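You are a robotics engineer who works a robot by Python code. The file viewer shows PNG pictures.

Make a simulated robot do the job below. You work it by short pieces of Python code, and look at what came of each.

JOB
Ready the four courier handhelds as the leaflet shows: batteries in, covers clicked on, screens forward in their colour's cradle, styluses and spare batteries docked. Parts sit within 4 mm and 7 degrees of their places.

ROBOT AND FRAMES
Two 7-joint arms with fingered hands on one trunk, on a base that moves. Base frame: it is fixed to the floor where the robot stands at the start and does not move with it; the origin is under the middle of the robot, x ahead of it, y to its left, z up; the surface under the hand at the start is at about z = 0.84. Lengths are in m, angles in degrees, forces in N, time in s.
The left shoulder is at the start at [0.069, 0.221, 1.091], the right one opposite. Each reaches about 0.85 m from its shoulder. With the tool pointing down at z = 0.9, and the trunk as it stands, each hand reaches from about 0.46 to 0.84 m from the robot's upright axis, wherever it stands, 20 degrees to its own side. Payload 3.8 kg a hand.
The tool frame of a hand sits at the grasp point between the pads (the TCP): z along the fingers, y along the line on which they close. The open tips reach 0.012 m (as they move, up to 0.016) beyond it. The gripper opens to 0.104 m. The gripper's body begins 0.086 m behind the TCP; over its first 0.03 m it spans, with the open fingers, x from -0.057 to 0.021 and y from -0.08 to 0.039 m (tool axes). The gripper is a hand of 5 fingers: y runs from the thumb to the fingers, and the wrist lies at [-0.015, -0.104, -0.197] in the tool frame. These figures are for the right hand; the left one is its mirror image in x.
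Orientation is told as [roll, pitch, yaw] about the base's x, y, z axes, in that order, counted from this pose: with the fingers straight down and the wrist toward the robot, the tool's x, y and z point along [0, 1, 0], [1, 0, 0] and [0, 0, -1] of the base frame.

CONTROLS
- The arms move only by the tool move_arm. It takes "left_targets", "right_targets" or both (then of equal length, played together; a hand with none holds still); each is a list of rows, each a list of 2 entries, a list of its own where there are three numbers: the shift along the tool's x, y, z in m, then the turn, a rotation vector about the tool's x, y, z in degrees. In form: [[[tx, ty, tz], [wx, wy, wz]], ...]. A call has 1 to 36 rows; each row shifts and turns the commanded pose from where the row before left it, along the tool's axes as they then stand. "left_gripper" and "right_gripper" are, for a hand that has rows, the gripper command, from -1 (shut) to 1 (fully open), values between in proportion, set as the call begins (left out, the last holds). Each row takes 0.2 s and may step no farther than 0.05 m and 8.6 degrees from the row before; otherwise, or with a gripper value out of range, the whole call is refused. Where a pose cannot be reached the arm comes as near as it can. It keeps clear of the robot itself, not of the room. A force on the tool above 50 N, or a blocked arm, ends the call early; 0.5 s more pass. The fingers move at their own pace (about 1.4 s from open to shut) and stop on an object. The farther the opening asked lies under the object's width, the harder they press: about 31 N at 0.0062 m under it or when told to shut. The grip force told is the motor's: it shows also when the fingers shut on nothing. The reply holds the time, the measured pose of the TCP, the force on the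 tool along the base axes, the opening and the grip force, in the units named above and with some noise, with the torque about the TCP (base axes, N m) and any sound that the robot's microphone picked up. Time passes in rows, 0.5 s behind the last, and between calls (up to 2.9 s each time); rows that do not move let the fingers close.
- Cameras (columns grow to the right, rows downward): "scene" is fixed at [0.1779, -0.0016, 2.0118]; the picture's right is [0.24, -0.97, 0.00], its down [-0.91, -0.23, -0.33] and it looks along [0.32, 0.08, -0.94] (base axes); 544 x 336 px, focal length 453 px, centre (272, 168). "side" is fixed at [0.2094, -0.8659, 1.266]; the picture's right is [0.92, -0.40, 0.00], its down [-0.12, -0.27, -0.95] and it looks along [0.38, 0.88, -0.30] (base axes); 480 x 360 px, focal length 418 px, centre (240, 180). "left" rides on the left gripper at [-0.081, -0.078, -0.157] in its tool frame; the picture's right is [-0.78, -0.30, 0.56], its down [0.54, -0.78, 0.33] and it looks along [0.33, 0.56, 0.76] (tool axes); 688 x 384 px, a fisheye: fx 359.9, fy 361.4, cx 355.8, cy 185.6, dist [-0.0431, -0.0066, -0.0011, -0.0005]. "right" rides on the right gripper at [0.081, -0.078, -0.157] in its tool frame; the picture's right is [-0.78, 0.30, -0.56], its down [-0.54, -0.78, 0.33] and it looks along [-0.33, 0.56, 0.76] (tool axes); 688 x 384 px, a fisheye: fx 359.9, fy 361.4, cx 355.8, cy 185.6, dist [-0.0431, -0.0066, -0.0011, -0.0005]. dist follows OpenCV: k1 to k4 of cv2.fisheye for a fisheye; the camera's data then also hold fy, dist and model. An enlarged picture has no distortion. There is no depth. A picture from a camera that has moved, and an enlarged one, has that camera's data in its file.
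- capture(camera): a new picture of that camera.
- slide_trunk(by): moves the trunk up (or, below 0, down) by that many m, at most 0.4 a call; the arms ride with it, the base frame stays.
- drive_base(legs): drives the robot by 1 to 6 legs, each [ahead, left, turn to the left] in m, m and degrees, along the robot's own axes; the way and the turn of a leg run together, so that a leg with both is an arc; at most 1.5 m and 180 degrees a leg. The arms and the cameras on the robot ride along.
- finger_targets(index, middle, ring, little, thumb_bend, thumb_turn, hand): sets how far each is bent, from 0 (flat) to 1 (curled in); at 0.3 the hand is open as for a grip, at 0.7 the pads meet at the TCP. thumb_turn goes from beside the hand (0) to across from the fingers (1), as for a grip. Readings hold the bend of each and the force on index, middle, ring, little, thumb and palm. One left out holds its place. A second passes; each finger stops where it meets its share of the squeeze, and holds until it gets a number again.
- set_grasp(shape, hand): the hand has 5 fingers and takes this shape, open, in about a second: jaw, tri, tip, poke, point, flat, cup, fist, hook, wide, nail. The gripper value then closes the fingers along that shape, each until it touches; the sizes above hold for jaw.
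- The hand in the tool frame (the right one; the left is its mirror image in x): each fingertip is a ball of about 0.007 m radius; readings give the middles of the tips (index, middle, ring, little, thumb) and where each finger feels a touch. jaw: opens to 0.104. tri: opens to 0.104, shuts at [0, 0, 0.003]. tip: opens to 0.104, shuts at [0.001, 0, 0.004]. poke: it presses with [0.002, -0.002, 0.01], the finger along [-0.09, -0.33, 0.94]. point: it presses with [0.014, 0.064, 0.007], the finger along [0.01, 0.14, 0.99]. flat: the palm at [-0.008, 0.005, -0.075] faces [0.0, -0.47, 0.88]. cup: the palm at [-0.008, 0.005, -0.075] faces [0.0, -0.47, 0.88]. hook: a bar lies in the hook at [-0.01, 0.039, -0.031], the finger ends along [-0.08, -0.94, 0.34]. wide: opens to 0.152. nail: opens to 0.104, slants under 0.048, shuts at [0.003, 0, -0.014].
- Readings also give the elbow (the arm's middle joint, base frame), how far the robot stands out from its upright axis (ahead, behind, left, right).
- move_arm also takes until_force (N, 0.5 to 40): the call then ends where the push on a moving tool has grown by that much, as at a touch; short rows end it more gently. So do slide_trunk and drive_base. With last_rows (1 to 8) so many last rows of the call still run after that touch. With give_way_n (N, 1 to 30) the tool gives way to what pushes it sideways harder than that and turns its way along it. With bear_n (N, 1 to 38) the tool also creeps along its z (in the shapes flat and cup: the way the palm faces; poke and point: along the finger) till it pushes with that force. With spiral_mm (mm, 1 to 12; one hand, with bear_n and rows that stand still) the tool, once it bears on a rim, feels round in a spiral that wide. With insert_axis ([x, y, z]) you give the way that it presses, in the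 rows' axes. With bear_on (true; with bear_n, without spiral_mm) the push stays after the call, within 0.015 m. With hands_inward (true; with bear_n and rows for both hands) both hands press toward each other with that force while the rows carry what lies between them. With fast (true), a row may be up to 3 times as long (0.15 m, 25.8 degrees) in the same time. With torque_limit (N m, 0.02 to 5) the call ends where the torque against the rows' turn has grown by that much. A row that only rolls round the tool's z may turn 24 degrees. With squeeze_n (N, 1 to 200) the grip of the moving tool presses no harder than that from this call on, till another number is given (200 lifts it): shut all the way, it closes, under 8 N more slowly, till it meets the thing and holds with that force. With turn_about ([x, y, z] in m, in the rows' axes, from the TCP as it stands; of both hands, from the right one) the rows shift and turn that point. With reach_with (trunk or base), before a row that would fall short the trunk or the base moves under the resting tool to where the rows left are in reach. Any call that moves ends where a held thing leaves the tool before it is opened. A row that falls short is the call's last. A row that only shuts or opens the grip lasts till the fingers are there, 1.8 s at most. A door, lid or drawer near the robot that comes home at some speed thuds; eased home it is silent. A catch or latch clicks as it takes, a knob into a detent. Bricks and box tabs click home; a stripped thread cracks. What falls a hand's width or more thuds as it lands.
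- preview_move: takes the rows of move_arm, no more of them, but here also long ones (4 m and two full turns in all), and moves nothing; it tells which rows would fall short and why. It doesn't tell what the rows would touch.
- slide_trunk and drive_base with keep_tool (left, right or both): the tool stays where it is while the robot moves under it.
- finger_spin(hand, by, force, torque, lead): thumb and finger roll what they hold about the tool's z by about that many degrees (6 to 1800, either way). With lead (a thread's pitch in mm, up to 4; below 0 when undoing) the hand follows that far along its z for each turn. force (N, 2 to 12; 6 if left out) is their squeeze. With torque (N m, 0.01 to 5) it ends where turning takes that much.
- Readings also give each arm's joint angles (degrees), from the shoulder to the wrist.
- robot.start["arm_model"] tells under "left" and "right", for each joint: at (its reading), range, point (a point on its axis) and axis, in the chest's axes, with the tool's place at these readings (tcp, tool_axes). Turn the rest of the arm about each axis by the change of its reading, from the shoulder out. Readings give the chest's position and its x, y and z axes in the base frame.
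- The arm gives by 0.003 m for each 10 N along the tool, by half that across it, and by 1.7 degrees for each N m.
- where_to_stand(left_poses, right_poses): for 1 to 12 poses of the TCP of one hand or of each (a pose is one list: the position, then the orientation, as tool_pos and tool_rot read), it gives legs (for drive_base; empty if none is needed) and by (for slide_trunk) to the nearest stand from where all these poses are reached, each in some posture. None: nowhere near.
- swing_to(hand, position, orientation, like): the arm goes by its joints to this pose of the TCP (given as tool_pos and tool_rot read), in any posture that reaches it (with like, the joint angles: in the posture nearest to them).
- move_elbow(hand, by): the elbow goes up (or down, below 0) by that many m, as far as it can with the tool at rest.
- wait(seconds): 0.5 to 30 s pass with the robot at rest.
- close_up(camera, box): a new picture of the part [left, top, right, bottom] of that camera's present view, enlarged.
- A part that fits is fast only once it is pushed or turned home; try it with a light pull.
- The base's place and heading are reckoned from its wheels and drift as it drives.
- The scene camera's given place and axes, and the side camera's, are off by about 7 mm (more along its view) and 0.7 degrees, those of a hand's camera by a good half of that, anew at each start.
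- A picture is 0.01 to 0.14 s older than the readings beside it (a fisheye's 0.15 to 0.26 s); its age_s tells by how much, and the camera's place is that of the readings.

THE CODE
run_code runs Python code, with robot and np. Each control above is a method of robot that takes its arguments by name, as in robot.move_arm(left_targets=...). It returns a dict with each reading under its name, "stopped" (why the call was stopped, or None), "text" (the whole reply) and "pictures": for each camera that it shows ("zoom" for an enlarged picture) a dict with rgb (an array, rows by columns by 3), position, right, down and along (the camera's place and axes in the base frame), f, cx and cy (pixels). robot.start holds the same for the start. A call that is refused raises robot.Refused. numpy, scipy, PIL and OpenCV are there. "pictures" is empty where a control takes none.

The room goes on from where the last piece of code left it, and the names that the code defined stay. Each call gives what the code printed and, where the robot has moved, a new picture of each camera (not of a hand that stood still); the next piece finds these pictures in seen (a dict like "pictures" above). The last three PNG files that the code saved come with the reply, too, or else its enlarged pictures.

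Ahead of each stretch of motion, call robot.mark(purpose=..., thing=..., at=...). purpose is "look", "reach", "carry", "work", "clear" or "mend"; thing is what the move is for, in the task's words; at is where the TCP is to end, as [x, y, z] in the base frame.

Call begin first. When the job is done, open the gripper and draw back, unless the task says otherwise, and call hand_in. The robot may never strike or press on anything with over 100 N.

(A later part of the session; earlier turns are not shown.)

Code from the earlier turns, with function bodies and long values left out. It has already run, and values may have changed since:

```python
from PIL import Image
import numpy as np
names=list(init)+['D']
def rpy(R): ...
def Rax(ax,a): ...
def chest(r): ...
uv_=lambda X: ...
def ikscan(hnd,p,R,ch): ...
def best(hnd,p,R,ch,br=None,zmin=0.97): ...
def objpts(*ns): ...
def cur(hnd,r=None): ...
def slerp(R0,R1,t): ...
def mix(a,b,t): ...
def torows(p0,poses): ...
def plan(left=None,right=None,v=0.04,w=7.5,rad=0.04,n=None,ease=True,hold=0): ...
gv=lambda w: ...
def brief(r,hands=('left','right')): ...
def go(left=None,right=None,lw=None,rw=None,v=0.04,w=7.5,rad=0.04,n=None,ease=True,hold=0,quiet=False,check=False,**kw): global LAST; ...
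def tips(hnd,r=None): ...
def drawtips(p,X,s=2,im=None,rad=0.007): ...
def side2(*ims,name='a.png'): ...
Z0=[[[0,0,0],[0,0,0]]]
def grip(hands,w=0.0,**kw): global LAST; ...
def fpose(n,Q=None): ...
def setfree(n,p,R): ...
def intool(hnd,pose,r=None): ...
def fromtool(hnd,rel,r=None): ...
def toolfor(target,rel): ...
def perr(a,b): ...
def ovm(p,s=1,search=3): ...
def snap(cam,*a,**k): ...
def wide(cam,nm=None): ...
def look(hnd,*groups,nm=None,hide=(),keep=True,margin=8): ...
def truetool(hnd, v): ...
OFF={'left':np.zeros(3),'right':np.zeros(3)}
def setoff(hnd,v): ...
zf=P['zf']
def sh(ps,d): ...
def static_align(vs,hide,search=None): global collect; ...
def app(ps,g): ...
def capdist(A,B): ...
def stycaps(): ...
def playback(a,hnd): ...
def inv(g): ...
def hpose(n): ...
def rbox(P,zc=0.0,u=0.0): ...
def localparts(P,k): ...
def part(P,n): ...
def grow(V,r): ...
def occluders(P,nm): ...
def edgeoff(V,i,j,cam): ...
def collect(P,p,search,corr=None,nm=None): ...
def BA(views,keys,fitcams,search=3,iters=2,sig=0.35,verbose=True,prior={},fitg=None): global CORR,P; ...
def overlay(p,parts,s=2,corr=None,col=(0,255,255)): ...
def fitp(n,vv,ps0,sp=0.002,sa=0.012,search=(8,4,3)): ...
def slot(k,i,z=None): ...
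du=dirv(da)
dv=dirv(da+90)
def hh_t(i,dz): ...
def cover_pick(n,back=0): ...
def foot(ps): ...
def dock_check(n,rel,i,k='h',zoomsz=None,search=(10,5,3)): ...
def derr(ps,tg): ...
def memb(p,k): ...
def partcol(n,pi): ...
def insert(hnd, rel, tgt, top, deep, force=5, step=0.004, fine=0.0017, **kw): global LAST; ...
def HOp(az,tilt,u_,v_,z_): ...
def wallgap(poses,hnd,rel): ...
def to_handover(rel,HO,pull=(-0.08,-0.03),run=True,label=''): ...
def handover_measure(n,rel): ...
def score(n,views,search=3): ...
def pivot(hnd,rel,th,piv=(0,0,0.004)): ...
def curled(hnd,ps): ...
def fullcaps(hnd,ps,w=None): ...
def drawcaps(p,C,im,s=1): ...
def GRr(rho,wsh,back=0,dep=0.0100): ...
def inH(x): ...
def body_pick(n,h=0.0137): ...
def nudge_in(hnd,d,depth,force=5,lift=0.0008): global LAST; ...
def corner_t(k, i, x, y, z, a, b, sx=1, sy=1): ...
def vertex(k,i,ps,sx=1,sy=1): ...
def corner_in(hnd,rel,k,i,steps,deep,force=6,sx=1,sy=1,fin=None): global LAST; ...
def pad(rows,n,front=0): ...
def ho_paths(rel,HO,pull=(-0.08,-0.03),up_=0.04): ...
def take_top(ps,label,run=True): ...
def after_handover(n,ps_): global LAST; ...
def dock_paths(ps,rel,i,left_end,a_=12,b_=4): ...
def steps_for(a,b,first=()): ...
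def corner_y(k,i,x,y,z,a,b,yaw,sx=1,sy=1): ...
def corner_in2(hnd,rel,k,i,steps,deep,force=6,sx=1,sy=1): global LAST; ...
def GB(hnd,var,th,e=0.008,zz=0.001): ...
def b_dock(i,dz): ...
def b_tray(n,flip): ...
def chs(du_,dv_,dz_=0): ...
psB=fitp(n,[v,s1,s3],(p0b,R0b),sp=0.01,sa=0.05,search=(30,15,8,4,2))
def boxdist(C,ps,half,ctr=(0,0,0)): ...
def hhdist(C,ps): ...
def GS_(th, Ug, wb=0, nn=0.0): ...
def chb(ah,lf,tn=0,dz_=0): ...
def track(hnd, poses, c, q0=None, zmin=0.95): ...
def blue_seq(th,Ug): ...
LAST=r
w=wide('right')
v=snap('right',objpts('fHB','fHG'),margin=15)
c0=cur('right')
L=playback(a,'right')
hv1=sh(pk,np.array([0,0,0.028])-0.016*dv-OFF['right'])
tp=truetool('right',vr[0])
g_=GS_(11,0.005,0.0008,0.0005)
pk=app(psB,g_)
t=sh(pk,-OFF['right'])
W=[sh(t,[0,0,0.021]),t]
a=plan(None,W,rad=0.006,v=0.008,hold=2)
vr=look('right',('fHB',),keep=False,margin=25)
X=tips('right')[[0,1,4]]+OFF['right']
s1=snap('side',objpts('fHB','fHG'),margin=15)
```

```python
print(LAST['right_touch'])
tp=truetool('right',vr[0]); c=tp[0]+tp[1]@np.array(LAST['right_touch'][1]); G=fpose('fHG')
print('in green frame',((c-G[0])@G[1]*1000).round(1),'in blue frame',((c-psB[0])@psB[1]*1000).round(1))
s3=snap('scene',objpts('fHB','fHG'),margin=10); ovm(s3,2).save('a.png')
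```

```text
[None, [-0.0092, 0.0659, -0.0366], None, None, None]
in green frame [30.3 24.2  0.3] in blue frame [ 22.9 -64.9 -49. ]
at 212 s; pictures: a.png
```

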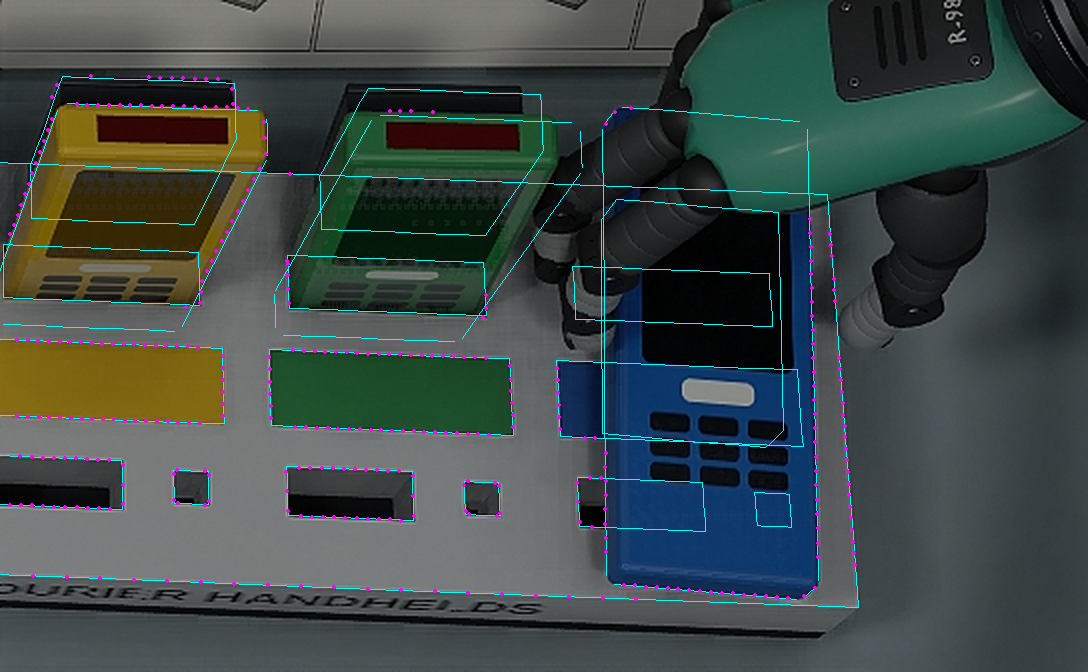

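```python
a=cur('right'); d=np.array([0,0,-0.0113])-0.002*du-0.0003*dv
r=robot.move_arm(right_targets=torows(a,[sh(a,d*t) for t in(0.3,0.65,1.0)])+Z0,until_force=5); LAST=r; brief(r,['right'])
X=tips('right')[[0,1,4]]+OFF['right']; print(((X-psB[0])@psB[1]*1000).round(1), r.get('right_touch'))
```

```text
t 213.6 stopped: None
  right [0.6319, -0.2657, 0.9128] [11.3, -0.4, 98.7] F [1.4, -3.4, 1.2] T [0.19, 0.04, -0.1] w 0.065 g 0.0 ff [0.0, 3.5, 0.0, 0.0, 0.1, 0.0] q [86, 72, -68, 67, 121, -105, -83]
  >> right joints allow a turn about the tool's z of: [170.0, -20.0]
[[ -5.7 -35.3  -2.5]
 [ 11.8 -36.6   1.1]
 [  4.2  43.8  -0.8]] [None, [-0.009, 0.066, -0.0372], None, None, None]
at 214 s; pictures: scene, right, side
```

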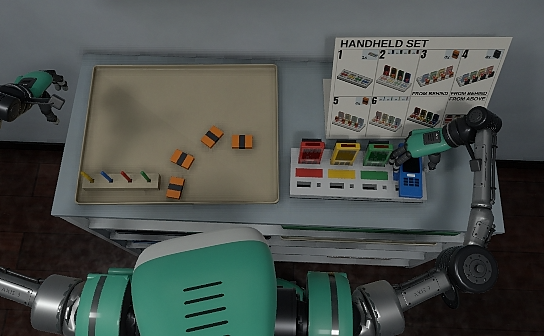

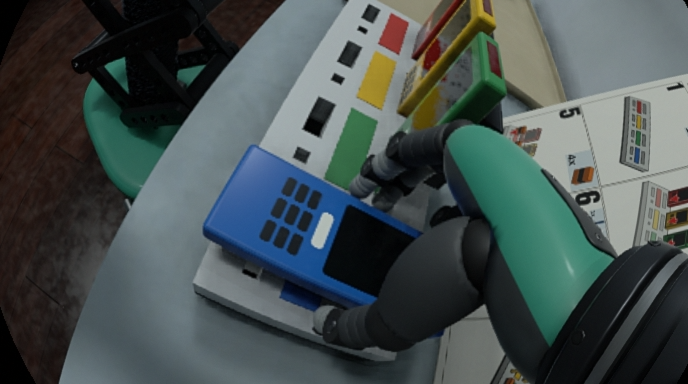

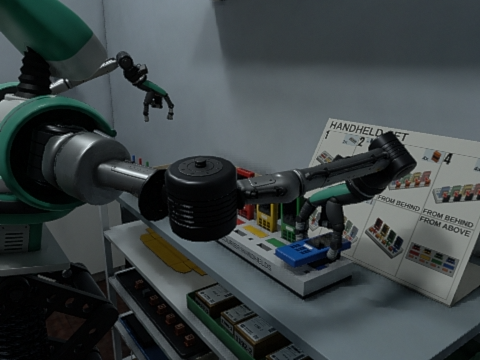

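```python
r=grip(['right'],0,squeeze_n=23)
if r['right_grasp_force']<20 or min(r['right_finger forces'][i] for i in(0,1,4))<7:
    r=robot.move_arm(right_targets=Z0*2); LAST=r; brief(r,['right'])
print(r['right_touch'],r['right_fingertips'])
names.remove('fHB'); n='fHB'; nm=names+[n]
vr=look('right',(n,),nm=nm,hide=[n,'fHG'],keep=False,margin=25); setoff('right',vr[0])
s1=snap('side',objpts('fHB','fHG'),nm=nm,margin=15); s3=snap('scene',objpts('fHB','fHG'),nm=nm,margin=10)
ps=fitp(n,[vr[0],s1,s3],psB,sp=0.005,sa=0.03,search=(25,12,6,3,2)); print(perr(ps,psB))
tp=truetool('right',vr[0]); relB=(tp[1].T@(ps[0]-tp[0]),tp[1].T@ps[1]); print(relB)
print((((np.array(r['right_fingertips'])[[0,1,4]]-relB[0])@relB[1])*1000).round(1))
side2(ovm(vr[0]),ovm(s1,2)); ovm(s3,2).save('b.png')
```

```text
t 214.9 stopped: None
  right [0.6329, -0.2644, 0.912] [11.4, -0.1, 98.7] F [-0.4, 0.1, 0.6] T [0.01, 0.01, -0.03] w 0.0492 g 22.9 ff [10.8, 12.0, 0.0, 0.0, 21.5, 0.0] q [86, 72, -69, 68, 121, -105, -83]
  >> right joints allow a turn about the tool's z of: [170.0, -20.0]
[[0.0086, 0.0292, 0.004], [-0.0076, 0.0292, 0.0042], None, None, [-0.0004, -0.0287, 0.0026]] [[0.0091, 0.0332, 0.0041], [-0.0074, 0.0329, 0.0041], [-0.0253, -0.0077, -0.0605], [-0.0363, -0.007, -0.0659], [0.0001, -0.0336, 0.0038]]
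it 3 n 356 median px 0.214 inl 0.90
('right', 214.9) [0.0215 0.0439 1.1693] [ 0.0284 -0.1671  0.0318]
right offset mm [-0.4  0.5 -1.2] deg [-0.07  0.15  0.06]
it 4 n 192 median px 0.140 inl 0.93
(array([ 0.1269, -0.8195, -0.0338]), array([ 0.068 ,  0.0888, -0.1748]))
(array([0.0031, 0.0005, 0.0045]), array([[-0.9803,  0.0008, -0.1973],
       [-0.002 , -1.    ,  0.006 ],
       [-0.1973,  0.0062,  0.9803]]))
[[ -5.9 -32.7  -1.4]
 [ 10.3 -32.4   1.8]
 [  3.1  34.1  -0.3]]
at 215 s; pictures: scene, right, side, a.png, b.png
```

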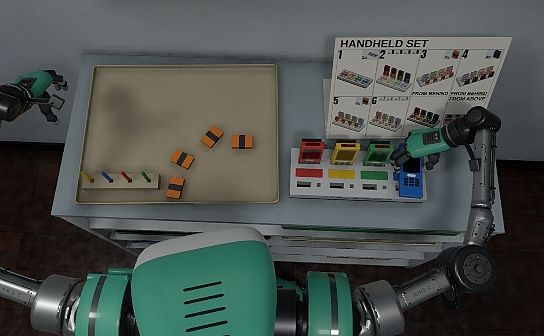

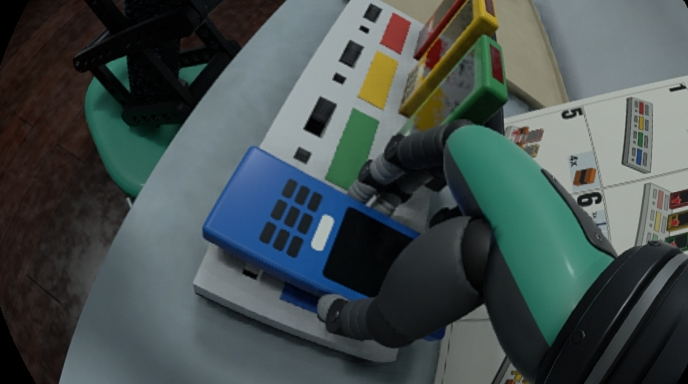

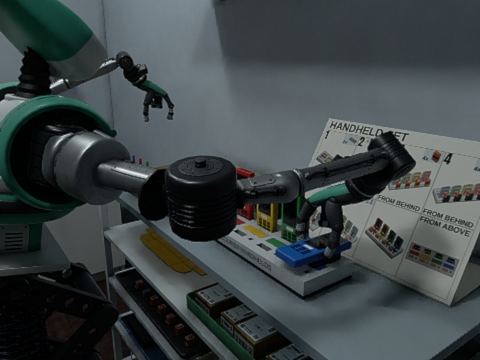

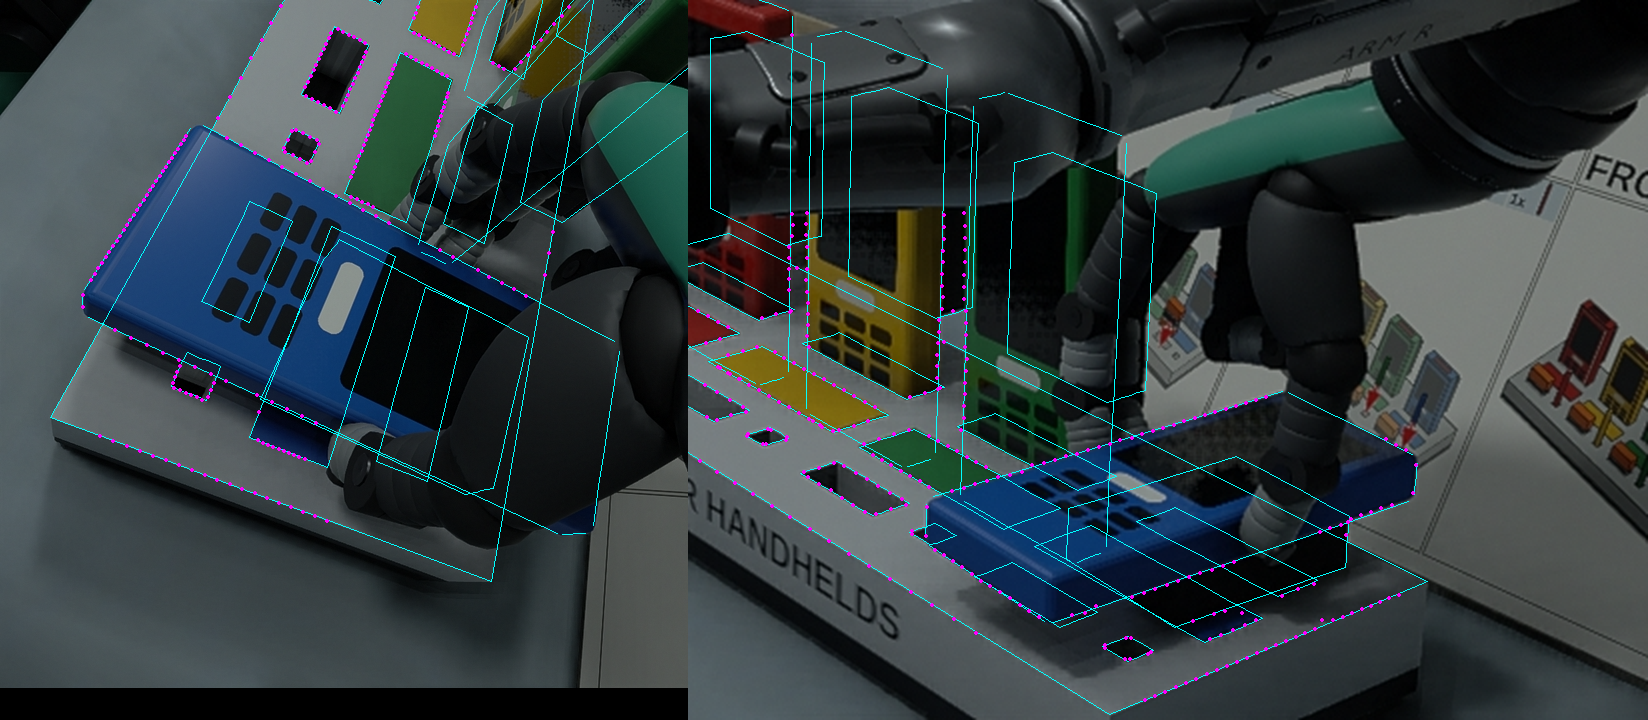

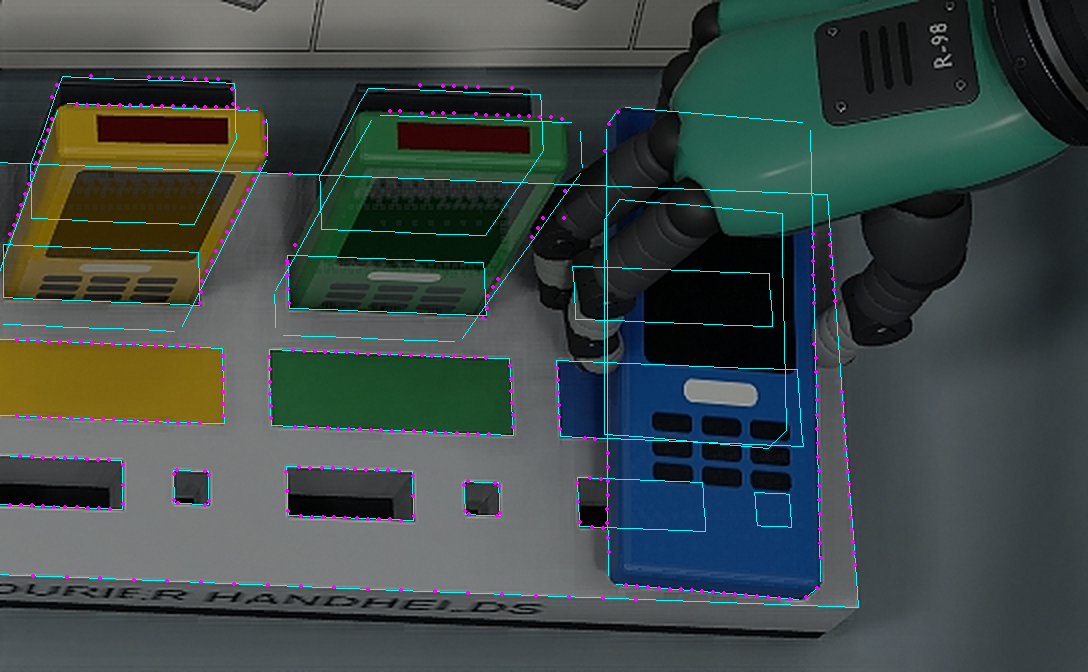

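```python
c0=cur('right')
def knuckle(ps_): 
    f=lambda *x:ps_[0]+ps_[1]@np.array(x); return [(f(x,0.052,-0.037),f(x,0.043,-0.014),0.0105) for x in(0.010,-0.009)]+[(f(x,0.052,-0.037),f(x,0.022,-0.088),0.012) for x in(0.010,-0.009)]
hv=sh(toolfor(corner_t('h',3,4,4,4,9,3.5,sx=-1),relB),-OFF['right'])
W=[sh(c0,np.array([0,0,0.022])-0.009*dv-0.004*du),sh(mix(c0,hv,0.45),np.array([0,0,0.034])-0.008*dv-0.012*du),sh(hv,[0,0,0.014]),hv]
a=plan(None,W,rad=0.012,v=0.022,w=6,hold=4); L=playback(a,'right')
print('green',[round(1000*hhdist(fullcaps('right',x,0.05)+knuckle(x),fpose('fHG'))) for x in L])
cs=np.array([[x,y,z] for x in(-0.0723,0.0723) for y in(-0.0288,0.0288) for z in(-0.008,0.008)]+[[x,y,0.025] for x in(-0.02,0.048) for y in(-0.024,0.024)])
print('lowest',[round(1000*((app(x,relB)[0]+cs@app(x,relB)[1].T)[:,2].min()-0.8815)) for x in L])
print('cam z',[round(float((x[0]+x[1]@[0.081,-0.078,-0.165])[2]),3) for x in L][::3])
dk=sh(toolfor(hh_t(3,-0.028),relB),-OFF['right']); print('cam at end',uv_(dk[0]+dk[1]@[0.081,-0.078,-0.165]))
a2={'right_targets':a['right_targets']+torows(hv,[mix(hv,dk,0.5),dk])}
print(robot.preview_move(**a2)['text'].split('\n')[0])
```

```text
green [-2, 2, 6, 7, 8, 9, 11, 13, 14, 13, 12, 10, 9, 7, 5, 4, 4, 4, 4, 4, 4]
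lowest [1, 11, 25, 30, 34, 34, 33, 31, 29, 26, 23, 21, 19, 18, 17, 13, 5, 5, 5, 5, 5]
cam z [1.09, 1.11, 1.093, 1.057, 1.006, 0.95, 0.943]
cam at end [[ 0.3858 -0.4773  0.8842]]
every row is in reach
at 215 s; pictures: scene, side
```

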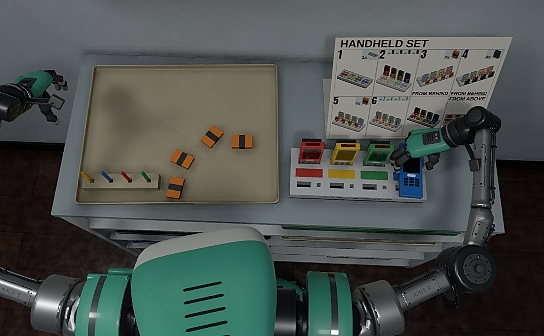

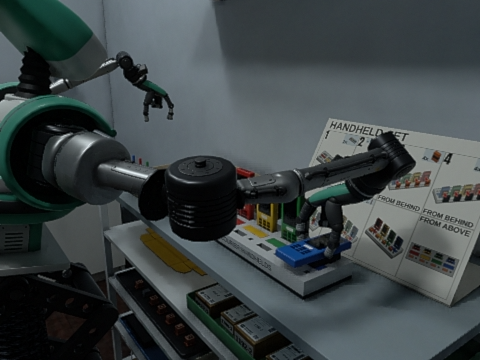

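```python
hv=sh(toolfor(corner_t('h',3,3,2.5,4.5,8,3.5,sx=-1),relB),-OFF['right'])
W=[sh(c0,np.array([0,0,0.022])-0.009*dv-0.004*du),sh(mix(c0,hv,0.45),np.array([0,0,0.034])-0.008*dv-0.012*du),sh(hv,[0,0,0.014]),hv]
robot.mark(purpose='carry',thing='blue handheld, upright over the blue cradle',at=hv[0].tolist())
r=go(None,W,rad=0.012,v=0.022,w=6,hold=4); print(r.get('right_touch'))
ps,ps0,vv=dock_check('fHB',relB,3,search=(20,10,5,3,2))
vertex('h',3,fromtool('right',relB),-1); vertex('h',3,ps0,-1); vertex('h',3,ps,-1)
```

```text
t 219.3 stopped: None
  right [0.6568, -0.2583, 0.9673] [-70.7, -3.2, 100.8] F [0.0, 0.3, -1.7] T [-0.03, 0.04, 0.01] w 0.0476 g 22.4 ff [11.5, 11.6, 0.0, 0.1, 23.3, 0.0] q [113, 115, -107, 110, 158, -43, -157]
  >> right joints allow a turn about the tool's z of: [80.0, -270.0]
[[0.0093, 0.0285, 0.004], [-0.008, 0.0286, 0.0041], None, None, [0.0006, -0.0285, 0.0034]]
right offset mm [ 4.7  0.5 -1.4] deg [0.08 0.1  0.12]
it 4 n 278 median px 0.392 inl 0.80
vertex x,y,z [4.31 3.31 7.17] a,b,yaw [ 7.89  3.38 -0.05]
vertex x,y,z [-0.31  3.05  5.75] a,b,yaw [7.98 3.46 0.07]
vertex x,y,z [3.61 2.57 5.73] a,b,yaw [10.32  3.02 -1.43]
at 219 s; pictures: scene, right, side, a.png, b.png
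```

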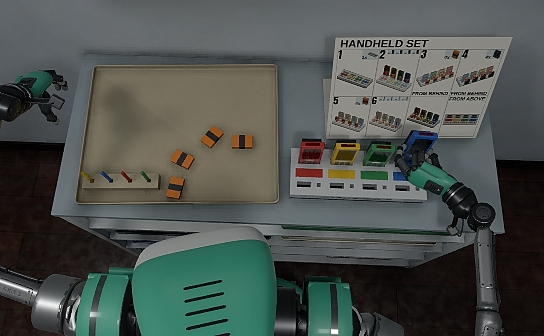

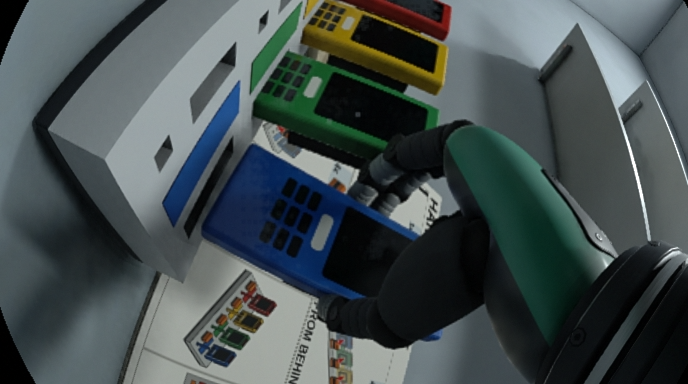

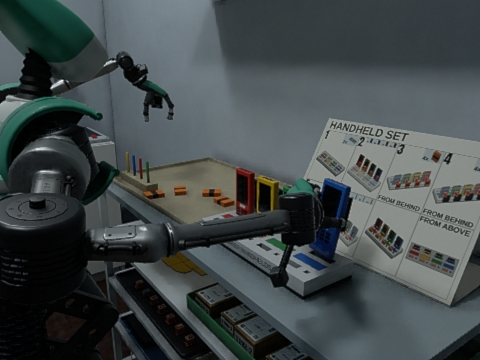

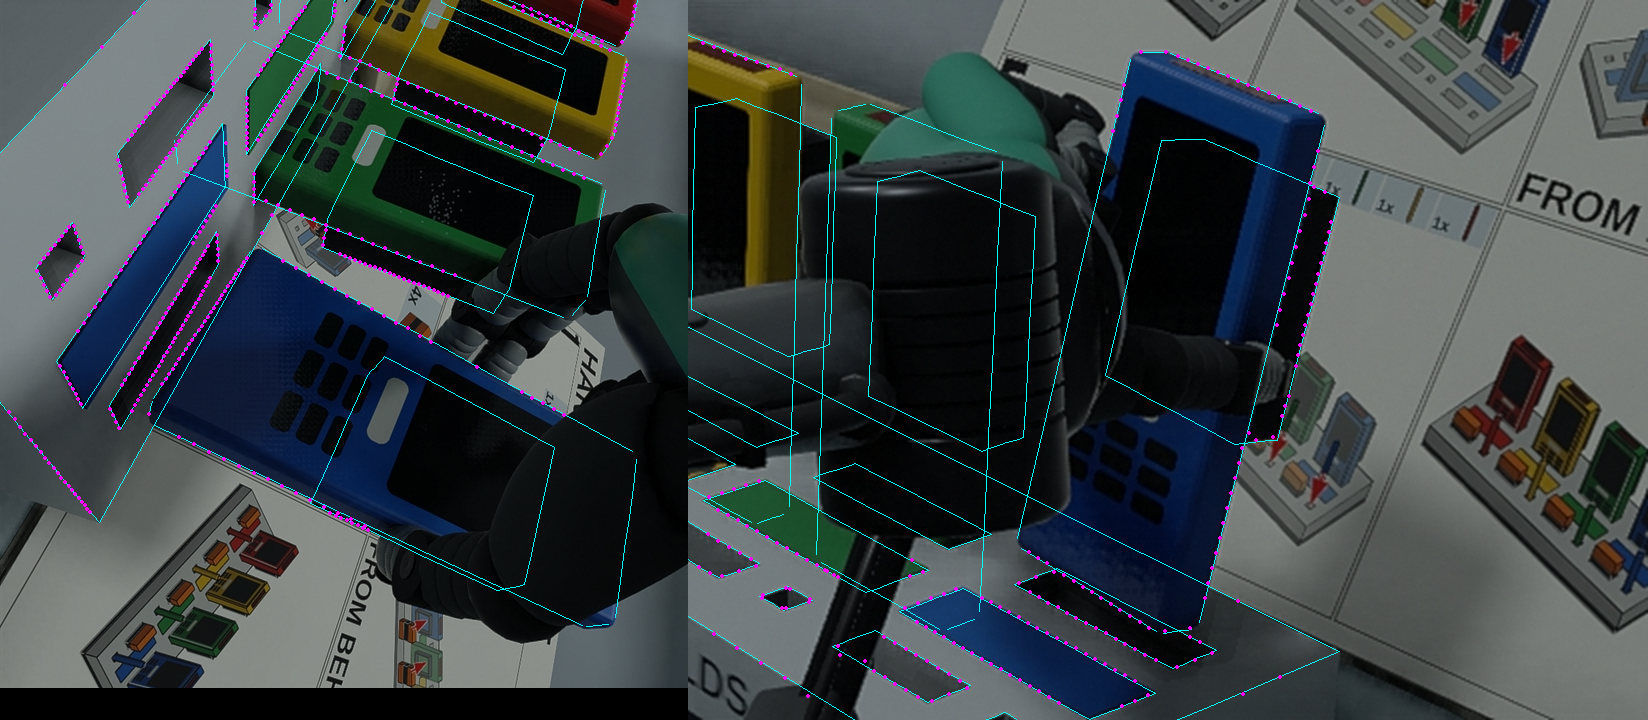

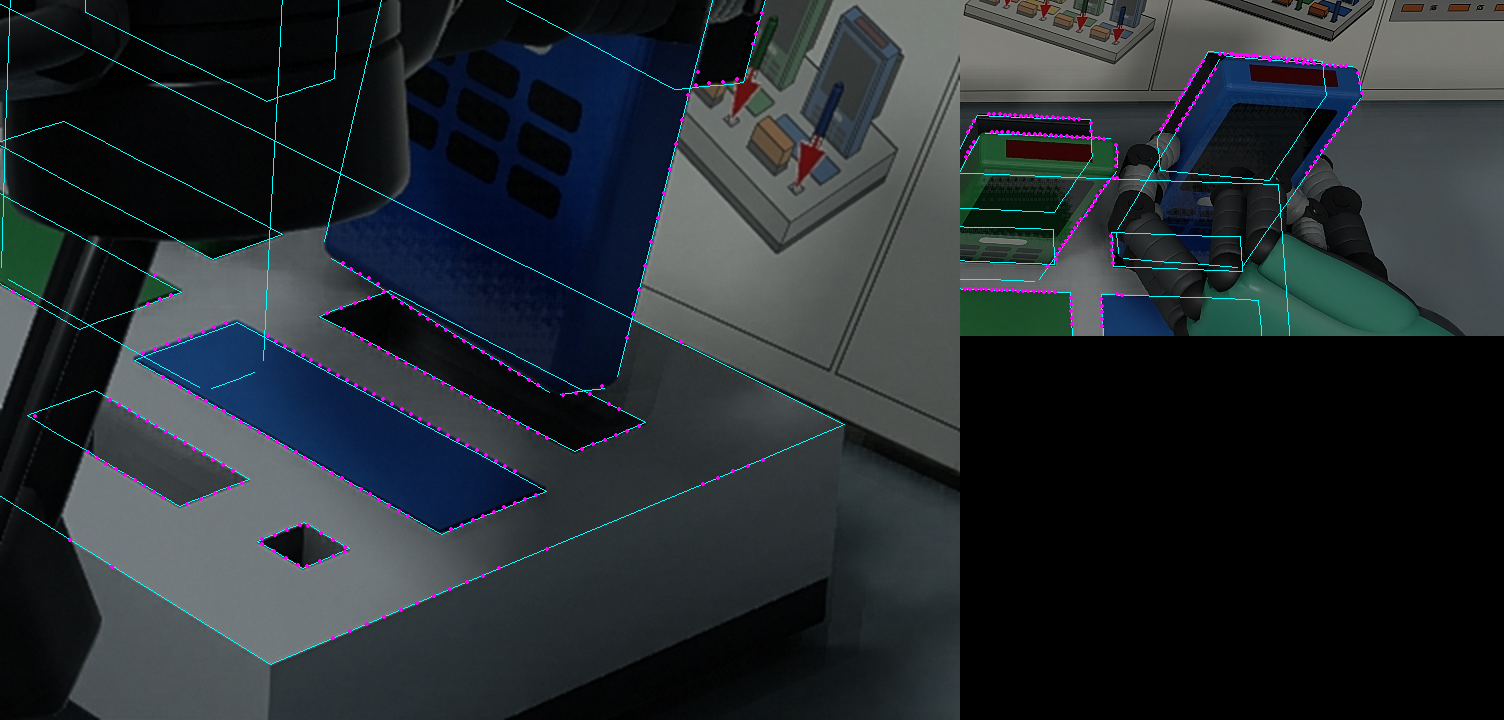

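```python
rl=intool('right',ps)
t=toolfor(corner_t('h',3,2.6,2.4,-0.2,10,3.2,sx=-1),rl); c0=cur('right')
print(robot.preview_move(right_targets=torows(c0,[t,toolfor(corner_t('h',3,0.6,0.8,-8,5,1.5,sx=-1),rl),toolfor(hh_t(3,-0.014),rl),toolfor(hh_t(3,-0.032),rl)]))['text'].split('\n')[0])
robot.mark(purpose='carry',thing='blue handheld into the blue cradle',at=toolfor(hh_t(3,-0.028),rl)[0].tolist())
r=robot.move_arm(right_targets=torows(c0,[sh(mix(c0,t,0.7),[0,0,0.001]),t])+Z0*3,until_force=4); LAST=r; brief(r,['right'])
ps,ps0,vv=dock_check('fHB',rl,3,search=(12,6,3,2))
vertex('h',3,fromtool('right',rl),-1); vertex('h',3,ps,-1)
ps_=fitp('fHB',list(vv[1:]),ps,sp=0.003,sa=0.03,search=(5,3,2)); vertex('h',3,ps_,-1)
```

```text
every row is in reach
t 220.5 stopped: None
  right [0.6583, -0.2595, 0.9617] [-71.0, -3.7, 101.8] F [0.3, -0.5, -2.5] T [-0.01, 0.04, -0.02] w 0.0476 g 22.8 ff [11.5, 11.6, 0.0, 0.0, 23.2, 0.0] q [119, 115, -112, 108, 157, -46, -158]
  >> right joints allow a turn about the tool's z of: [70.0, -270.0]
right offset mm [ 3.3  1.1 -1.2] deg [0.16 0.01 0.12]
it 3 n 241 median px 0.181 inl 0.84
vertex x,y,z [ 1.55  1.83 -0.06] a,b,yaw [10.05  3.43 -0.39]
vertex x,y,z [2.05 2.62 0.04] a,b,yaw [9.75 3.73 0.38]
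it 2 n 187 median px 0.191 inl 0.82
vertex x,y,z [2.03 2.69 0.09] a,b,yaw [9.76 3.76 0.52]
at 221 s; pictures: scene, right, side, a.png, b.png
```

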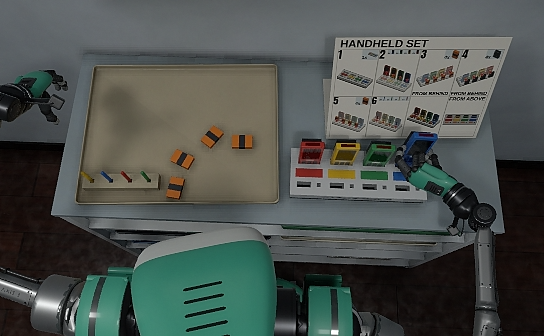

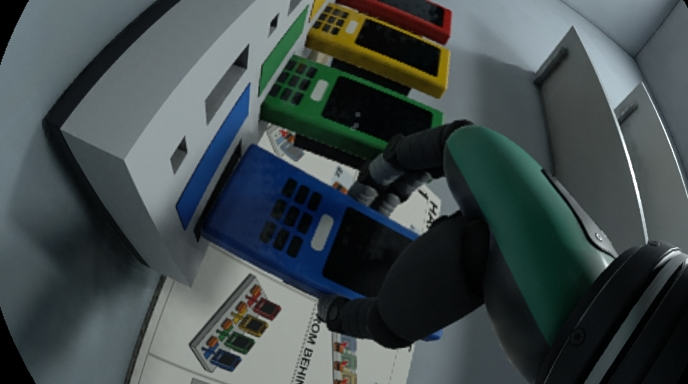

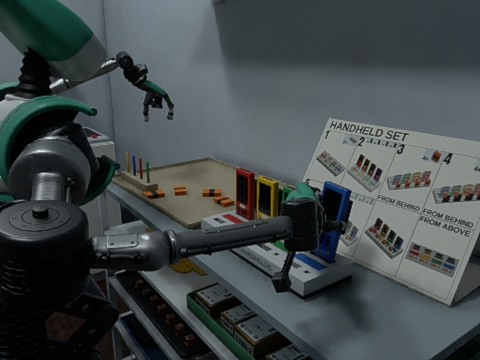

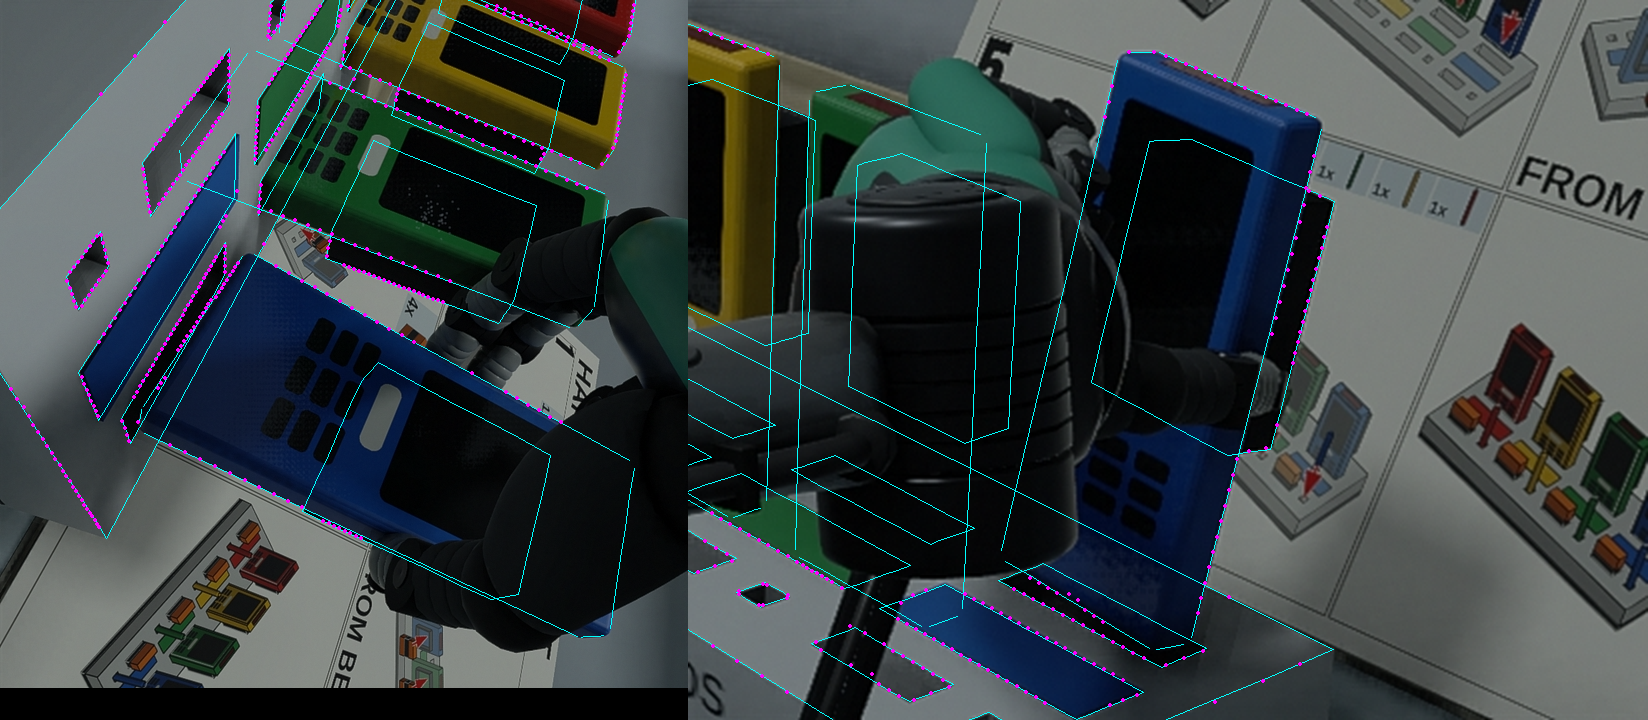

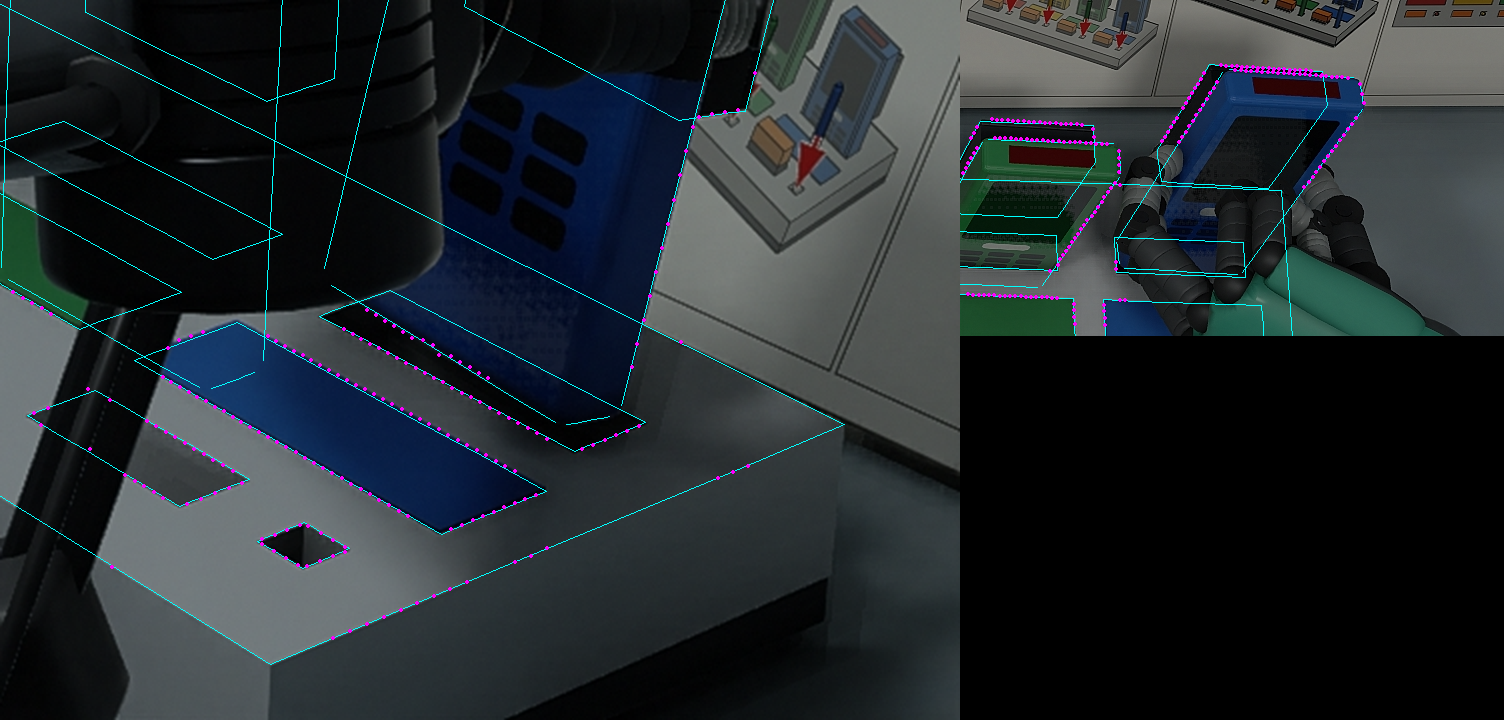

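```python
rl=intool('right',ps)
S=[(1.6,2.2,-1.2,1,0),(0.2,0.8,-1.6,1,-0.4),(-1.2,-0.5,-1.9,1,-0.5),(-1.2,-0.6,-3.0,1,-0.5),(-0.8,-0.5,-4.4,0.92,-0.5),(-0.4,-0.3,-5.9,0.78,-0.4),(0,0,-7.4,0.6,-0.3),(0.3,0.4,-9.2,0.42,-0.1),(0.5,0.7,-11,0.26,0),(0.6,0.8,-13,0.12,0),(0.6,0.8,-15,0,0)]
r=corner_in2('right',rl,'h',3,[(x,y,z,9.8*f,3.6*f,yw) for x,y,z,f,yw in S],-35,force=8,sx=-1); print(r.get('right_touch'))
```

```text
t 224.4 stopped: stopped in row 16 (right hand): the force on the tool changed by as much as was asked; the commanded pose now lies on the row's line, as far along as the tool got
  right [0.6454, -0.259, 0.9278] [-80.8, 0.1, 101.9] F [0.4, 0.6, 0.9] T [0.1, 0.03, -0.02] w 0.0476 g 23.3 ff [11.4, 11.5, 0.0, 0.0, 23.0, 0.0] q [148, 130, -133, 109, 138, -51, -162]
  >> right joints allow a turn about the tool's z of: [50.0, -210.0] / stopped in row 16 (right hand): the force on the tool changed by as much as was asked; the commanded pose now lies on the row's line, as far along as the tool got
vertex x,y,z [  1.17   0.52 -30.69] a,b,yaw [-0.07 -0.    0.18]
[[0.0078, 0.0297, 0.0042], [-0.0095, 0.0291, 0.004], None, None, [-0.0009, -0.0294, 0.0029]]
at 224 s; pictures: scene, right, side
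```

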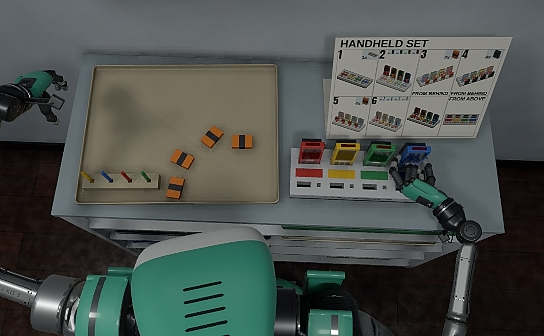

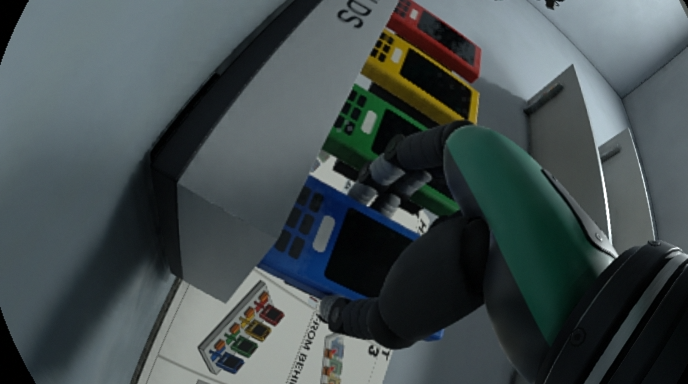

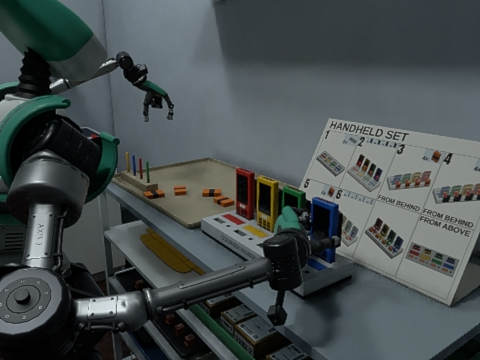

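```python
n='fHB'; setfree(n,*hh_t(3,-0.028)); nm=names+[n]
s1=snap('side',objpts('fHB','fHG'),nm=nm,margin=10); s3=snap('scene',objpts('fHB','fHG'),nm=nm,margin=10)
for nn,i in(('fHG',2),('fHB',3)):
    q=fitp(nn,[s1,s3],hh_t(i,-0.028),sp=0.003,sa=0.03,search=(8,4,3,2)); derr(q,hh_t(i,0))
side2(ovm(s1,2),ovm(s3,1))
setfree('fHG',*hh_t(2,-0.0278)); setfree('fHB',*hh_t(3,-0.0278)); names.append('fHB')
print(LAST['right_elbow'],uv_(np.array(LAST['right_elbow'])))
ch=chest(LAST); bx=np.array(LAST['robot x, y, heading'][:2]+[0]); hd=LAST['robot x, y, heading'][2]
HHS=lambda:[fpose(x) for x in names if x.startswith('fH')]
def tipcaps(ps_,w):
    f=lambda *x:ps_[0]+ps_[1]@np.array(x); t=w/2+0.007; k=0.036+0.5*t
    C=[(f(0.001,t,0.004),f(0.004,t+0.009,-0.014),0.008),(f(0.004,t+0.009,-0.014),f(0.007,k,-0.037),0.0105),(f(0.007,k,-0.037),f(0.012,0.022,-0.088),0.012)]
    C+=[(f(-0.010,0.022,-0.088),f(-0.009,0.022,-0.038),0.011),(f(-0.009,0.022,-0.038),f(-0.008,-0.004,-0.040),0.0105)]
    return C+fullcaps('right',ps_,w)[6:]
def forearm(ps_,c,zel=None):
    o=ikscan('right',*ps_,c)
    if o is None: return None
    Q,mg,el=o; ok=(Q[:,5]<0)&(Q[:,0]>20)&(Q[:,2]<30)&(mg>8)
    if not ok.any(): return None
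    i=np.argmin(np.where(ok,np.abs(el[:,2]-(zel or c[0][2]))-0.002*np.minimum(mg,30),9)); wr=ps_[0]+ps_[1]@[-0.015,-0.104,-0.197]
    return [(el[i],wr,0.042),(el[i],el[i]+1e-4,0.07)],mg[i],el[i]
for off in[(-0.07,0.15,0,0),(-0.04,0.16,0,0.10),(0,0.16,0,0.15)]:
    c=chb(*off); print(off)
    for n_,f,ths in(('B4',0,(36,28)),('B5',0,(36,26,18)),('B7',0,(36,)),('B8',1,(36,))):
        for th in ths:
            pk=app(b_tray(n_,f),GB('right','A',th)); C=tipcaps(pk,0.044); fa=forearm(pk,c)
            print('  ',n_,th,'hand %.0f'%(1000*min(hhdist(C,x) for x in HHS())),'sty %.0f'%(1000*capdist(C,stycaps())),'low %.1f'%(1000*(min(min(a_[2],b_[2])-r_ for a_,b_,r_ in C[1:])-zf)),None if fa is None else ('arm %.0f'%(1000*min(hhdist(fa[0],x) for x in HHS())),round(fa[1]),uv_(fa[2]).round(2).tolist()))
    print('   docks',[[round(best('right',*app(b_dock(i,-0.028),GB('right','A',th)),c,br=-1,zmin=0.85)[0]) for i in range(4)] for th in(36,20)])
```

```text
it 3 n 118 median px 0.213 inl 0.88
foot du,dv,dz mm [  1.    -0.14 -27.65] rot about du,dv,z [-0.35 -0.31 -1.62]
it 3 n 138 median px 0.303 inl 0.89
foot du,dv,dz mm [ -0.02   0.38 -27.63] rot about du,dv,z [-0.14 -0.08  0.23]
[0.1491, -0.3718, 0.9571] [[ 0.054  -0.3969  0.9571]]
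(-0.07, 0.15, 0, 0)
   B4 36 hand 75 sty 213 low -3.0 ('arm 21', 23, [[0.39, -0.08, 1.06]])
   B4 28 hand 75 sty 213 low -2.9 ('arm 22', 30, [[0.38, -0.12, 1.07]])
   B5 36 hand -25 sty 266 low -3.0 ('arm -9', 37, [[0.26, -0.26, 1.1]])
   B5 26 hand -4 sty 250 low -2.8 ('arm 12', 37, [[0.27, -0.26, 1.11]])
   B5 18 hand 20 sty 226 low -2.7 ('arm 36', 43, [[0.28, -0.25, 1.1]])
   B7 36 hand 184 sty 80 low -3.0 ('arm 167', 24, [[0.34, -0.19, 1.1]])
   B8 36 hand 148 sty 27 low -3.0 ('arm 93', 9, [[0.39, -0.11, 1.1]])
   docks [[18, 32, 39, 33], [16, 30, 32, 23]]
(-0.04, 0.16, 0, 0.1)
   B4 36 hand 75 sty 213 low -3.0 ('arm 27', 31, [[0.4, -0.09, 1.1]])
   B4 28 hand 75 sty 213 low -2.9 ('arm 37', 27, [[0.4, -0.12, 1.13]])
   B5 36 hand -25 sty 266 low -3.0 ('arm -9', 26, [[0.3, -0.25, 1.18]])
   B5 26 hand -4 sty 250 low -2.8 ('arm 12', 19, [[0.31, -0.24, 1.2]])
   B5 18 hand 20 sty 226 low -2.7 ('arm 36', 26, [[0.31, -0.24, 1.19]])
   B7 36 hand 184 sty 80 low -3.0 ('arm 172', 13, [[0.39, -0.16, 1.19]])
   B8 36 hand 148 sty 27 low -3.0 ('arm 102', 12, [[0.41, -0.1, 1.16]])
   docks [[22, 36, 33, 23], [24, 37, 32, 13]]
(0, 0.16, 0, 0.15)
   B4 36 hand 75 sty 213 low -3.0 ('arm 27', 30, [[0.42, -0.13, 1.13]])
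   B4 28 hand 75 sty 213 low -2.9 ('arm 42', 30, [[0.42, -0.15, 1.16]])
   B5 36 hand -25 sty 266 low -3.0 ('arm -9', 28, [[0.32, -0.26, 1.21]])
   B5 26 hand -4 sty 250 low -2.8 ('arm 12', 26, [[0.33, -0.26, 1.22]])
   B5 18 hand 20 sty 226 low -2.7 ('arm 36', 13, [[0.36, -0.24, 1.25]])
   B7 36 hand 184 sty 80 low -3.0 ('arm 160', 9, [[0.43, -0.16, 1.2]])
   B8 36 hand 148 sty 27 low -3.0 ('arm 102', 14, [[0.45, -0.12, 1.18]])
   docks [[23, 33, 26, 16], [27, 39, 29, 15]]
at 224 s; pictures: a.png
```

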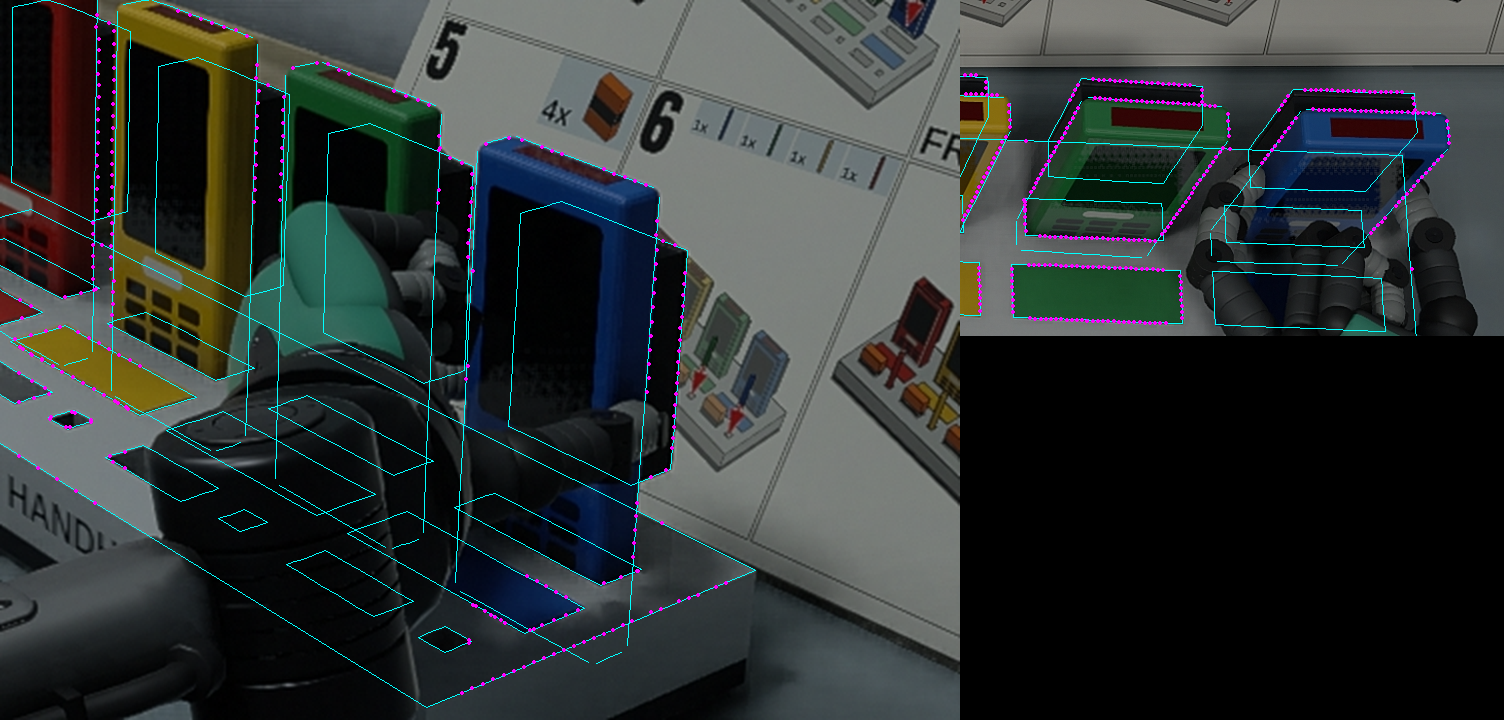

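```python
c0=cur('right'); Rup=Rax(dv,24)@c0[1]
W=[sh(c0,-0.03*du+[0,0,0.006]-0.001*dv),(c0[0]-0.05*du+[0,0,0.045],Rup)]
a=plan(None,W,rad=0.012,v=0.025); L=playback(a,'right'); print(rpy(Rup))
print('hh',[round(1000*min(hhdist(fullcaps('right',x,0.062)+knuckle(x),h_) for h_ in HHS())) for x in L])
print(robot.preview_move(**a)['text'].split('\n')[0])
robot.mark(purpose='clear',thing='blue handheld',at=W[-1][0].tolist())
r=robot.move_arm(right_targets=Z0*2+a['right_targets'],right_gripper=gv(0.062)); LAST=r; brief(r,['right']); print(r['right_elbow'])
Image.fromarray(robot.capture(camera='left')['pictures']['left']['rgb']).save('a.png')
```

```text
[-56.8009  -0.1089 101.8981]
hh [-1, 1, 17, 23, 28, 32, 33]
every row is in reach
t 227.2 stopped: None
  right [0.5969, -0.267, 0.9721] [-56.8, 0.1, 101.9] F [-0.6, 0.0, -0.4] T [0.01, 0.01, 0.0] w 0.0625 g 0.1 ff [0.0, 0.0, 0.1, 0.1, 0.0, 0.1] q [127, 123, -105, 116, 131, -61, -126]
  >> right joints allow a turn about the tool's z of: [110.0, -110.0]
[0.1411, -0.3983, 1.0295]
at 227 s; pictures: scene, right, side, a.png
```

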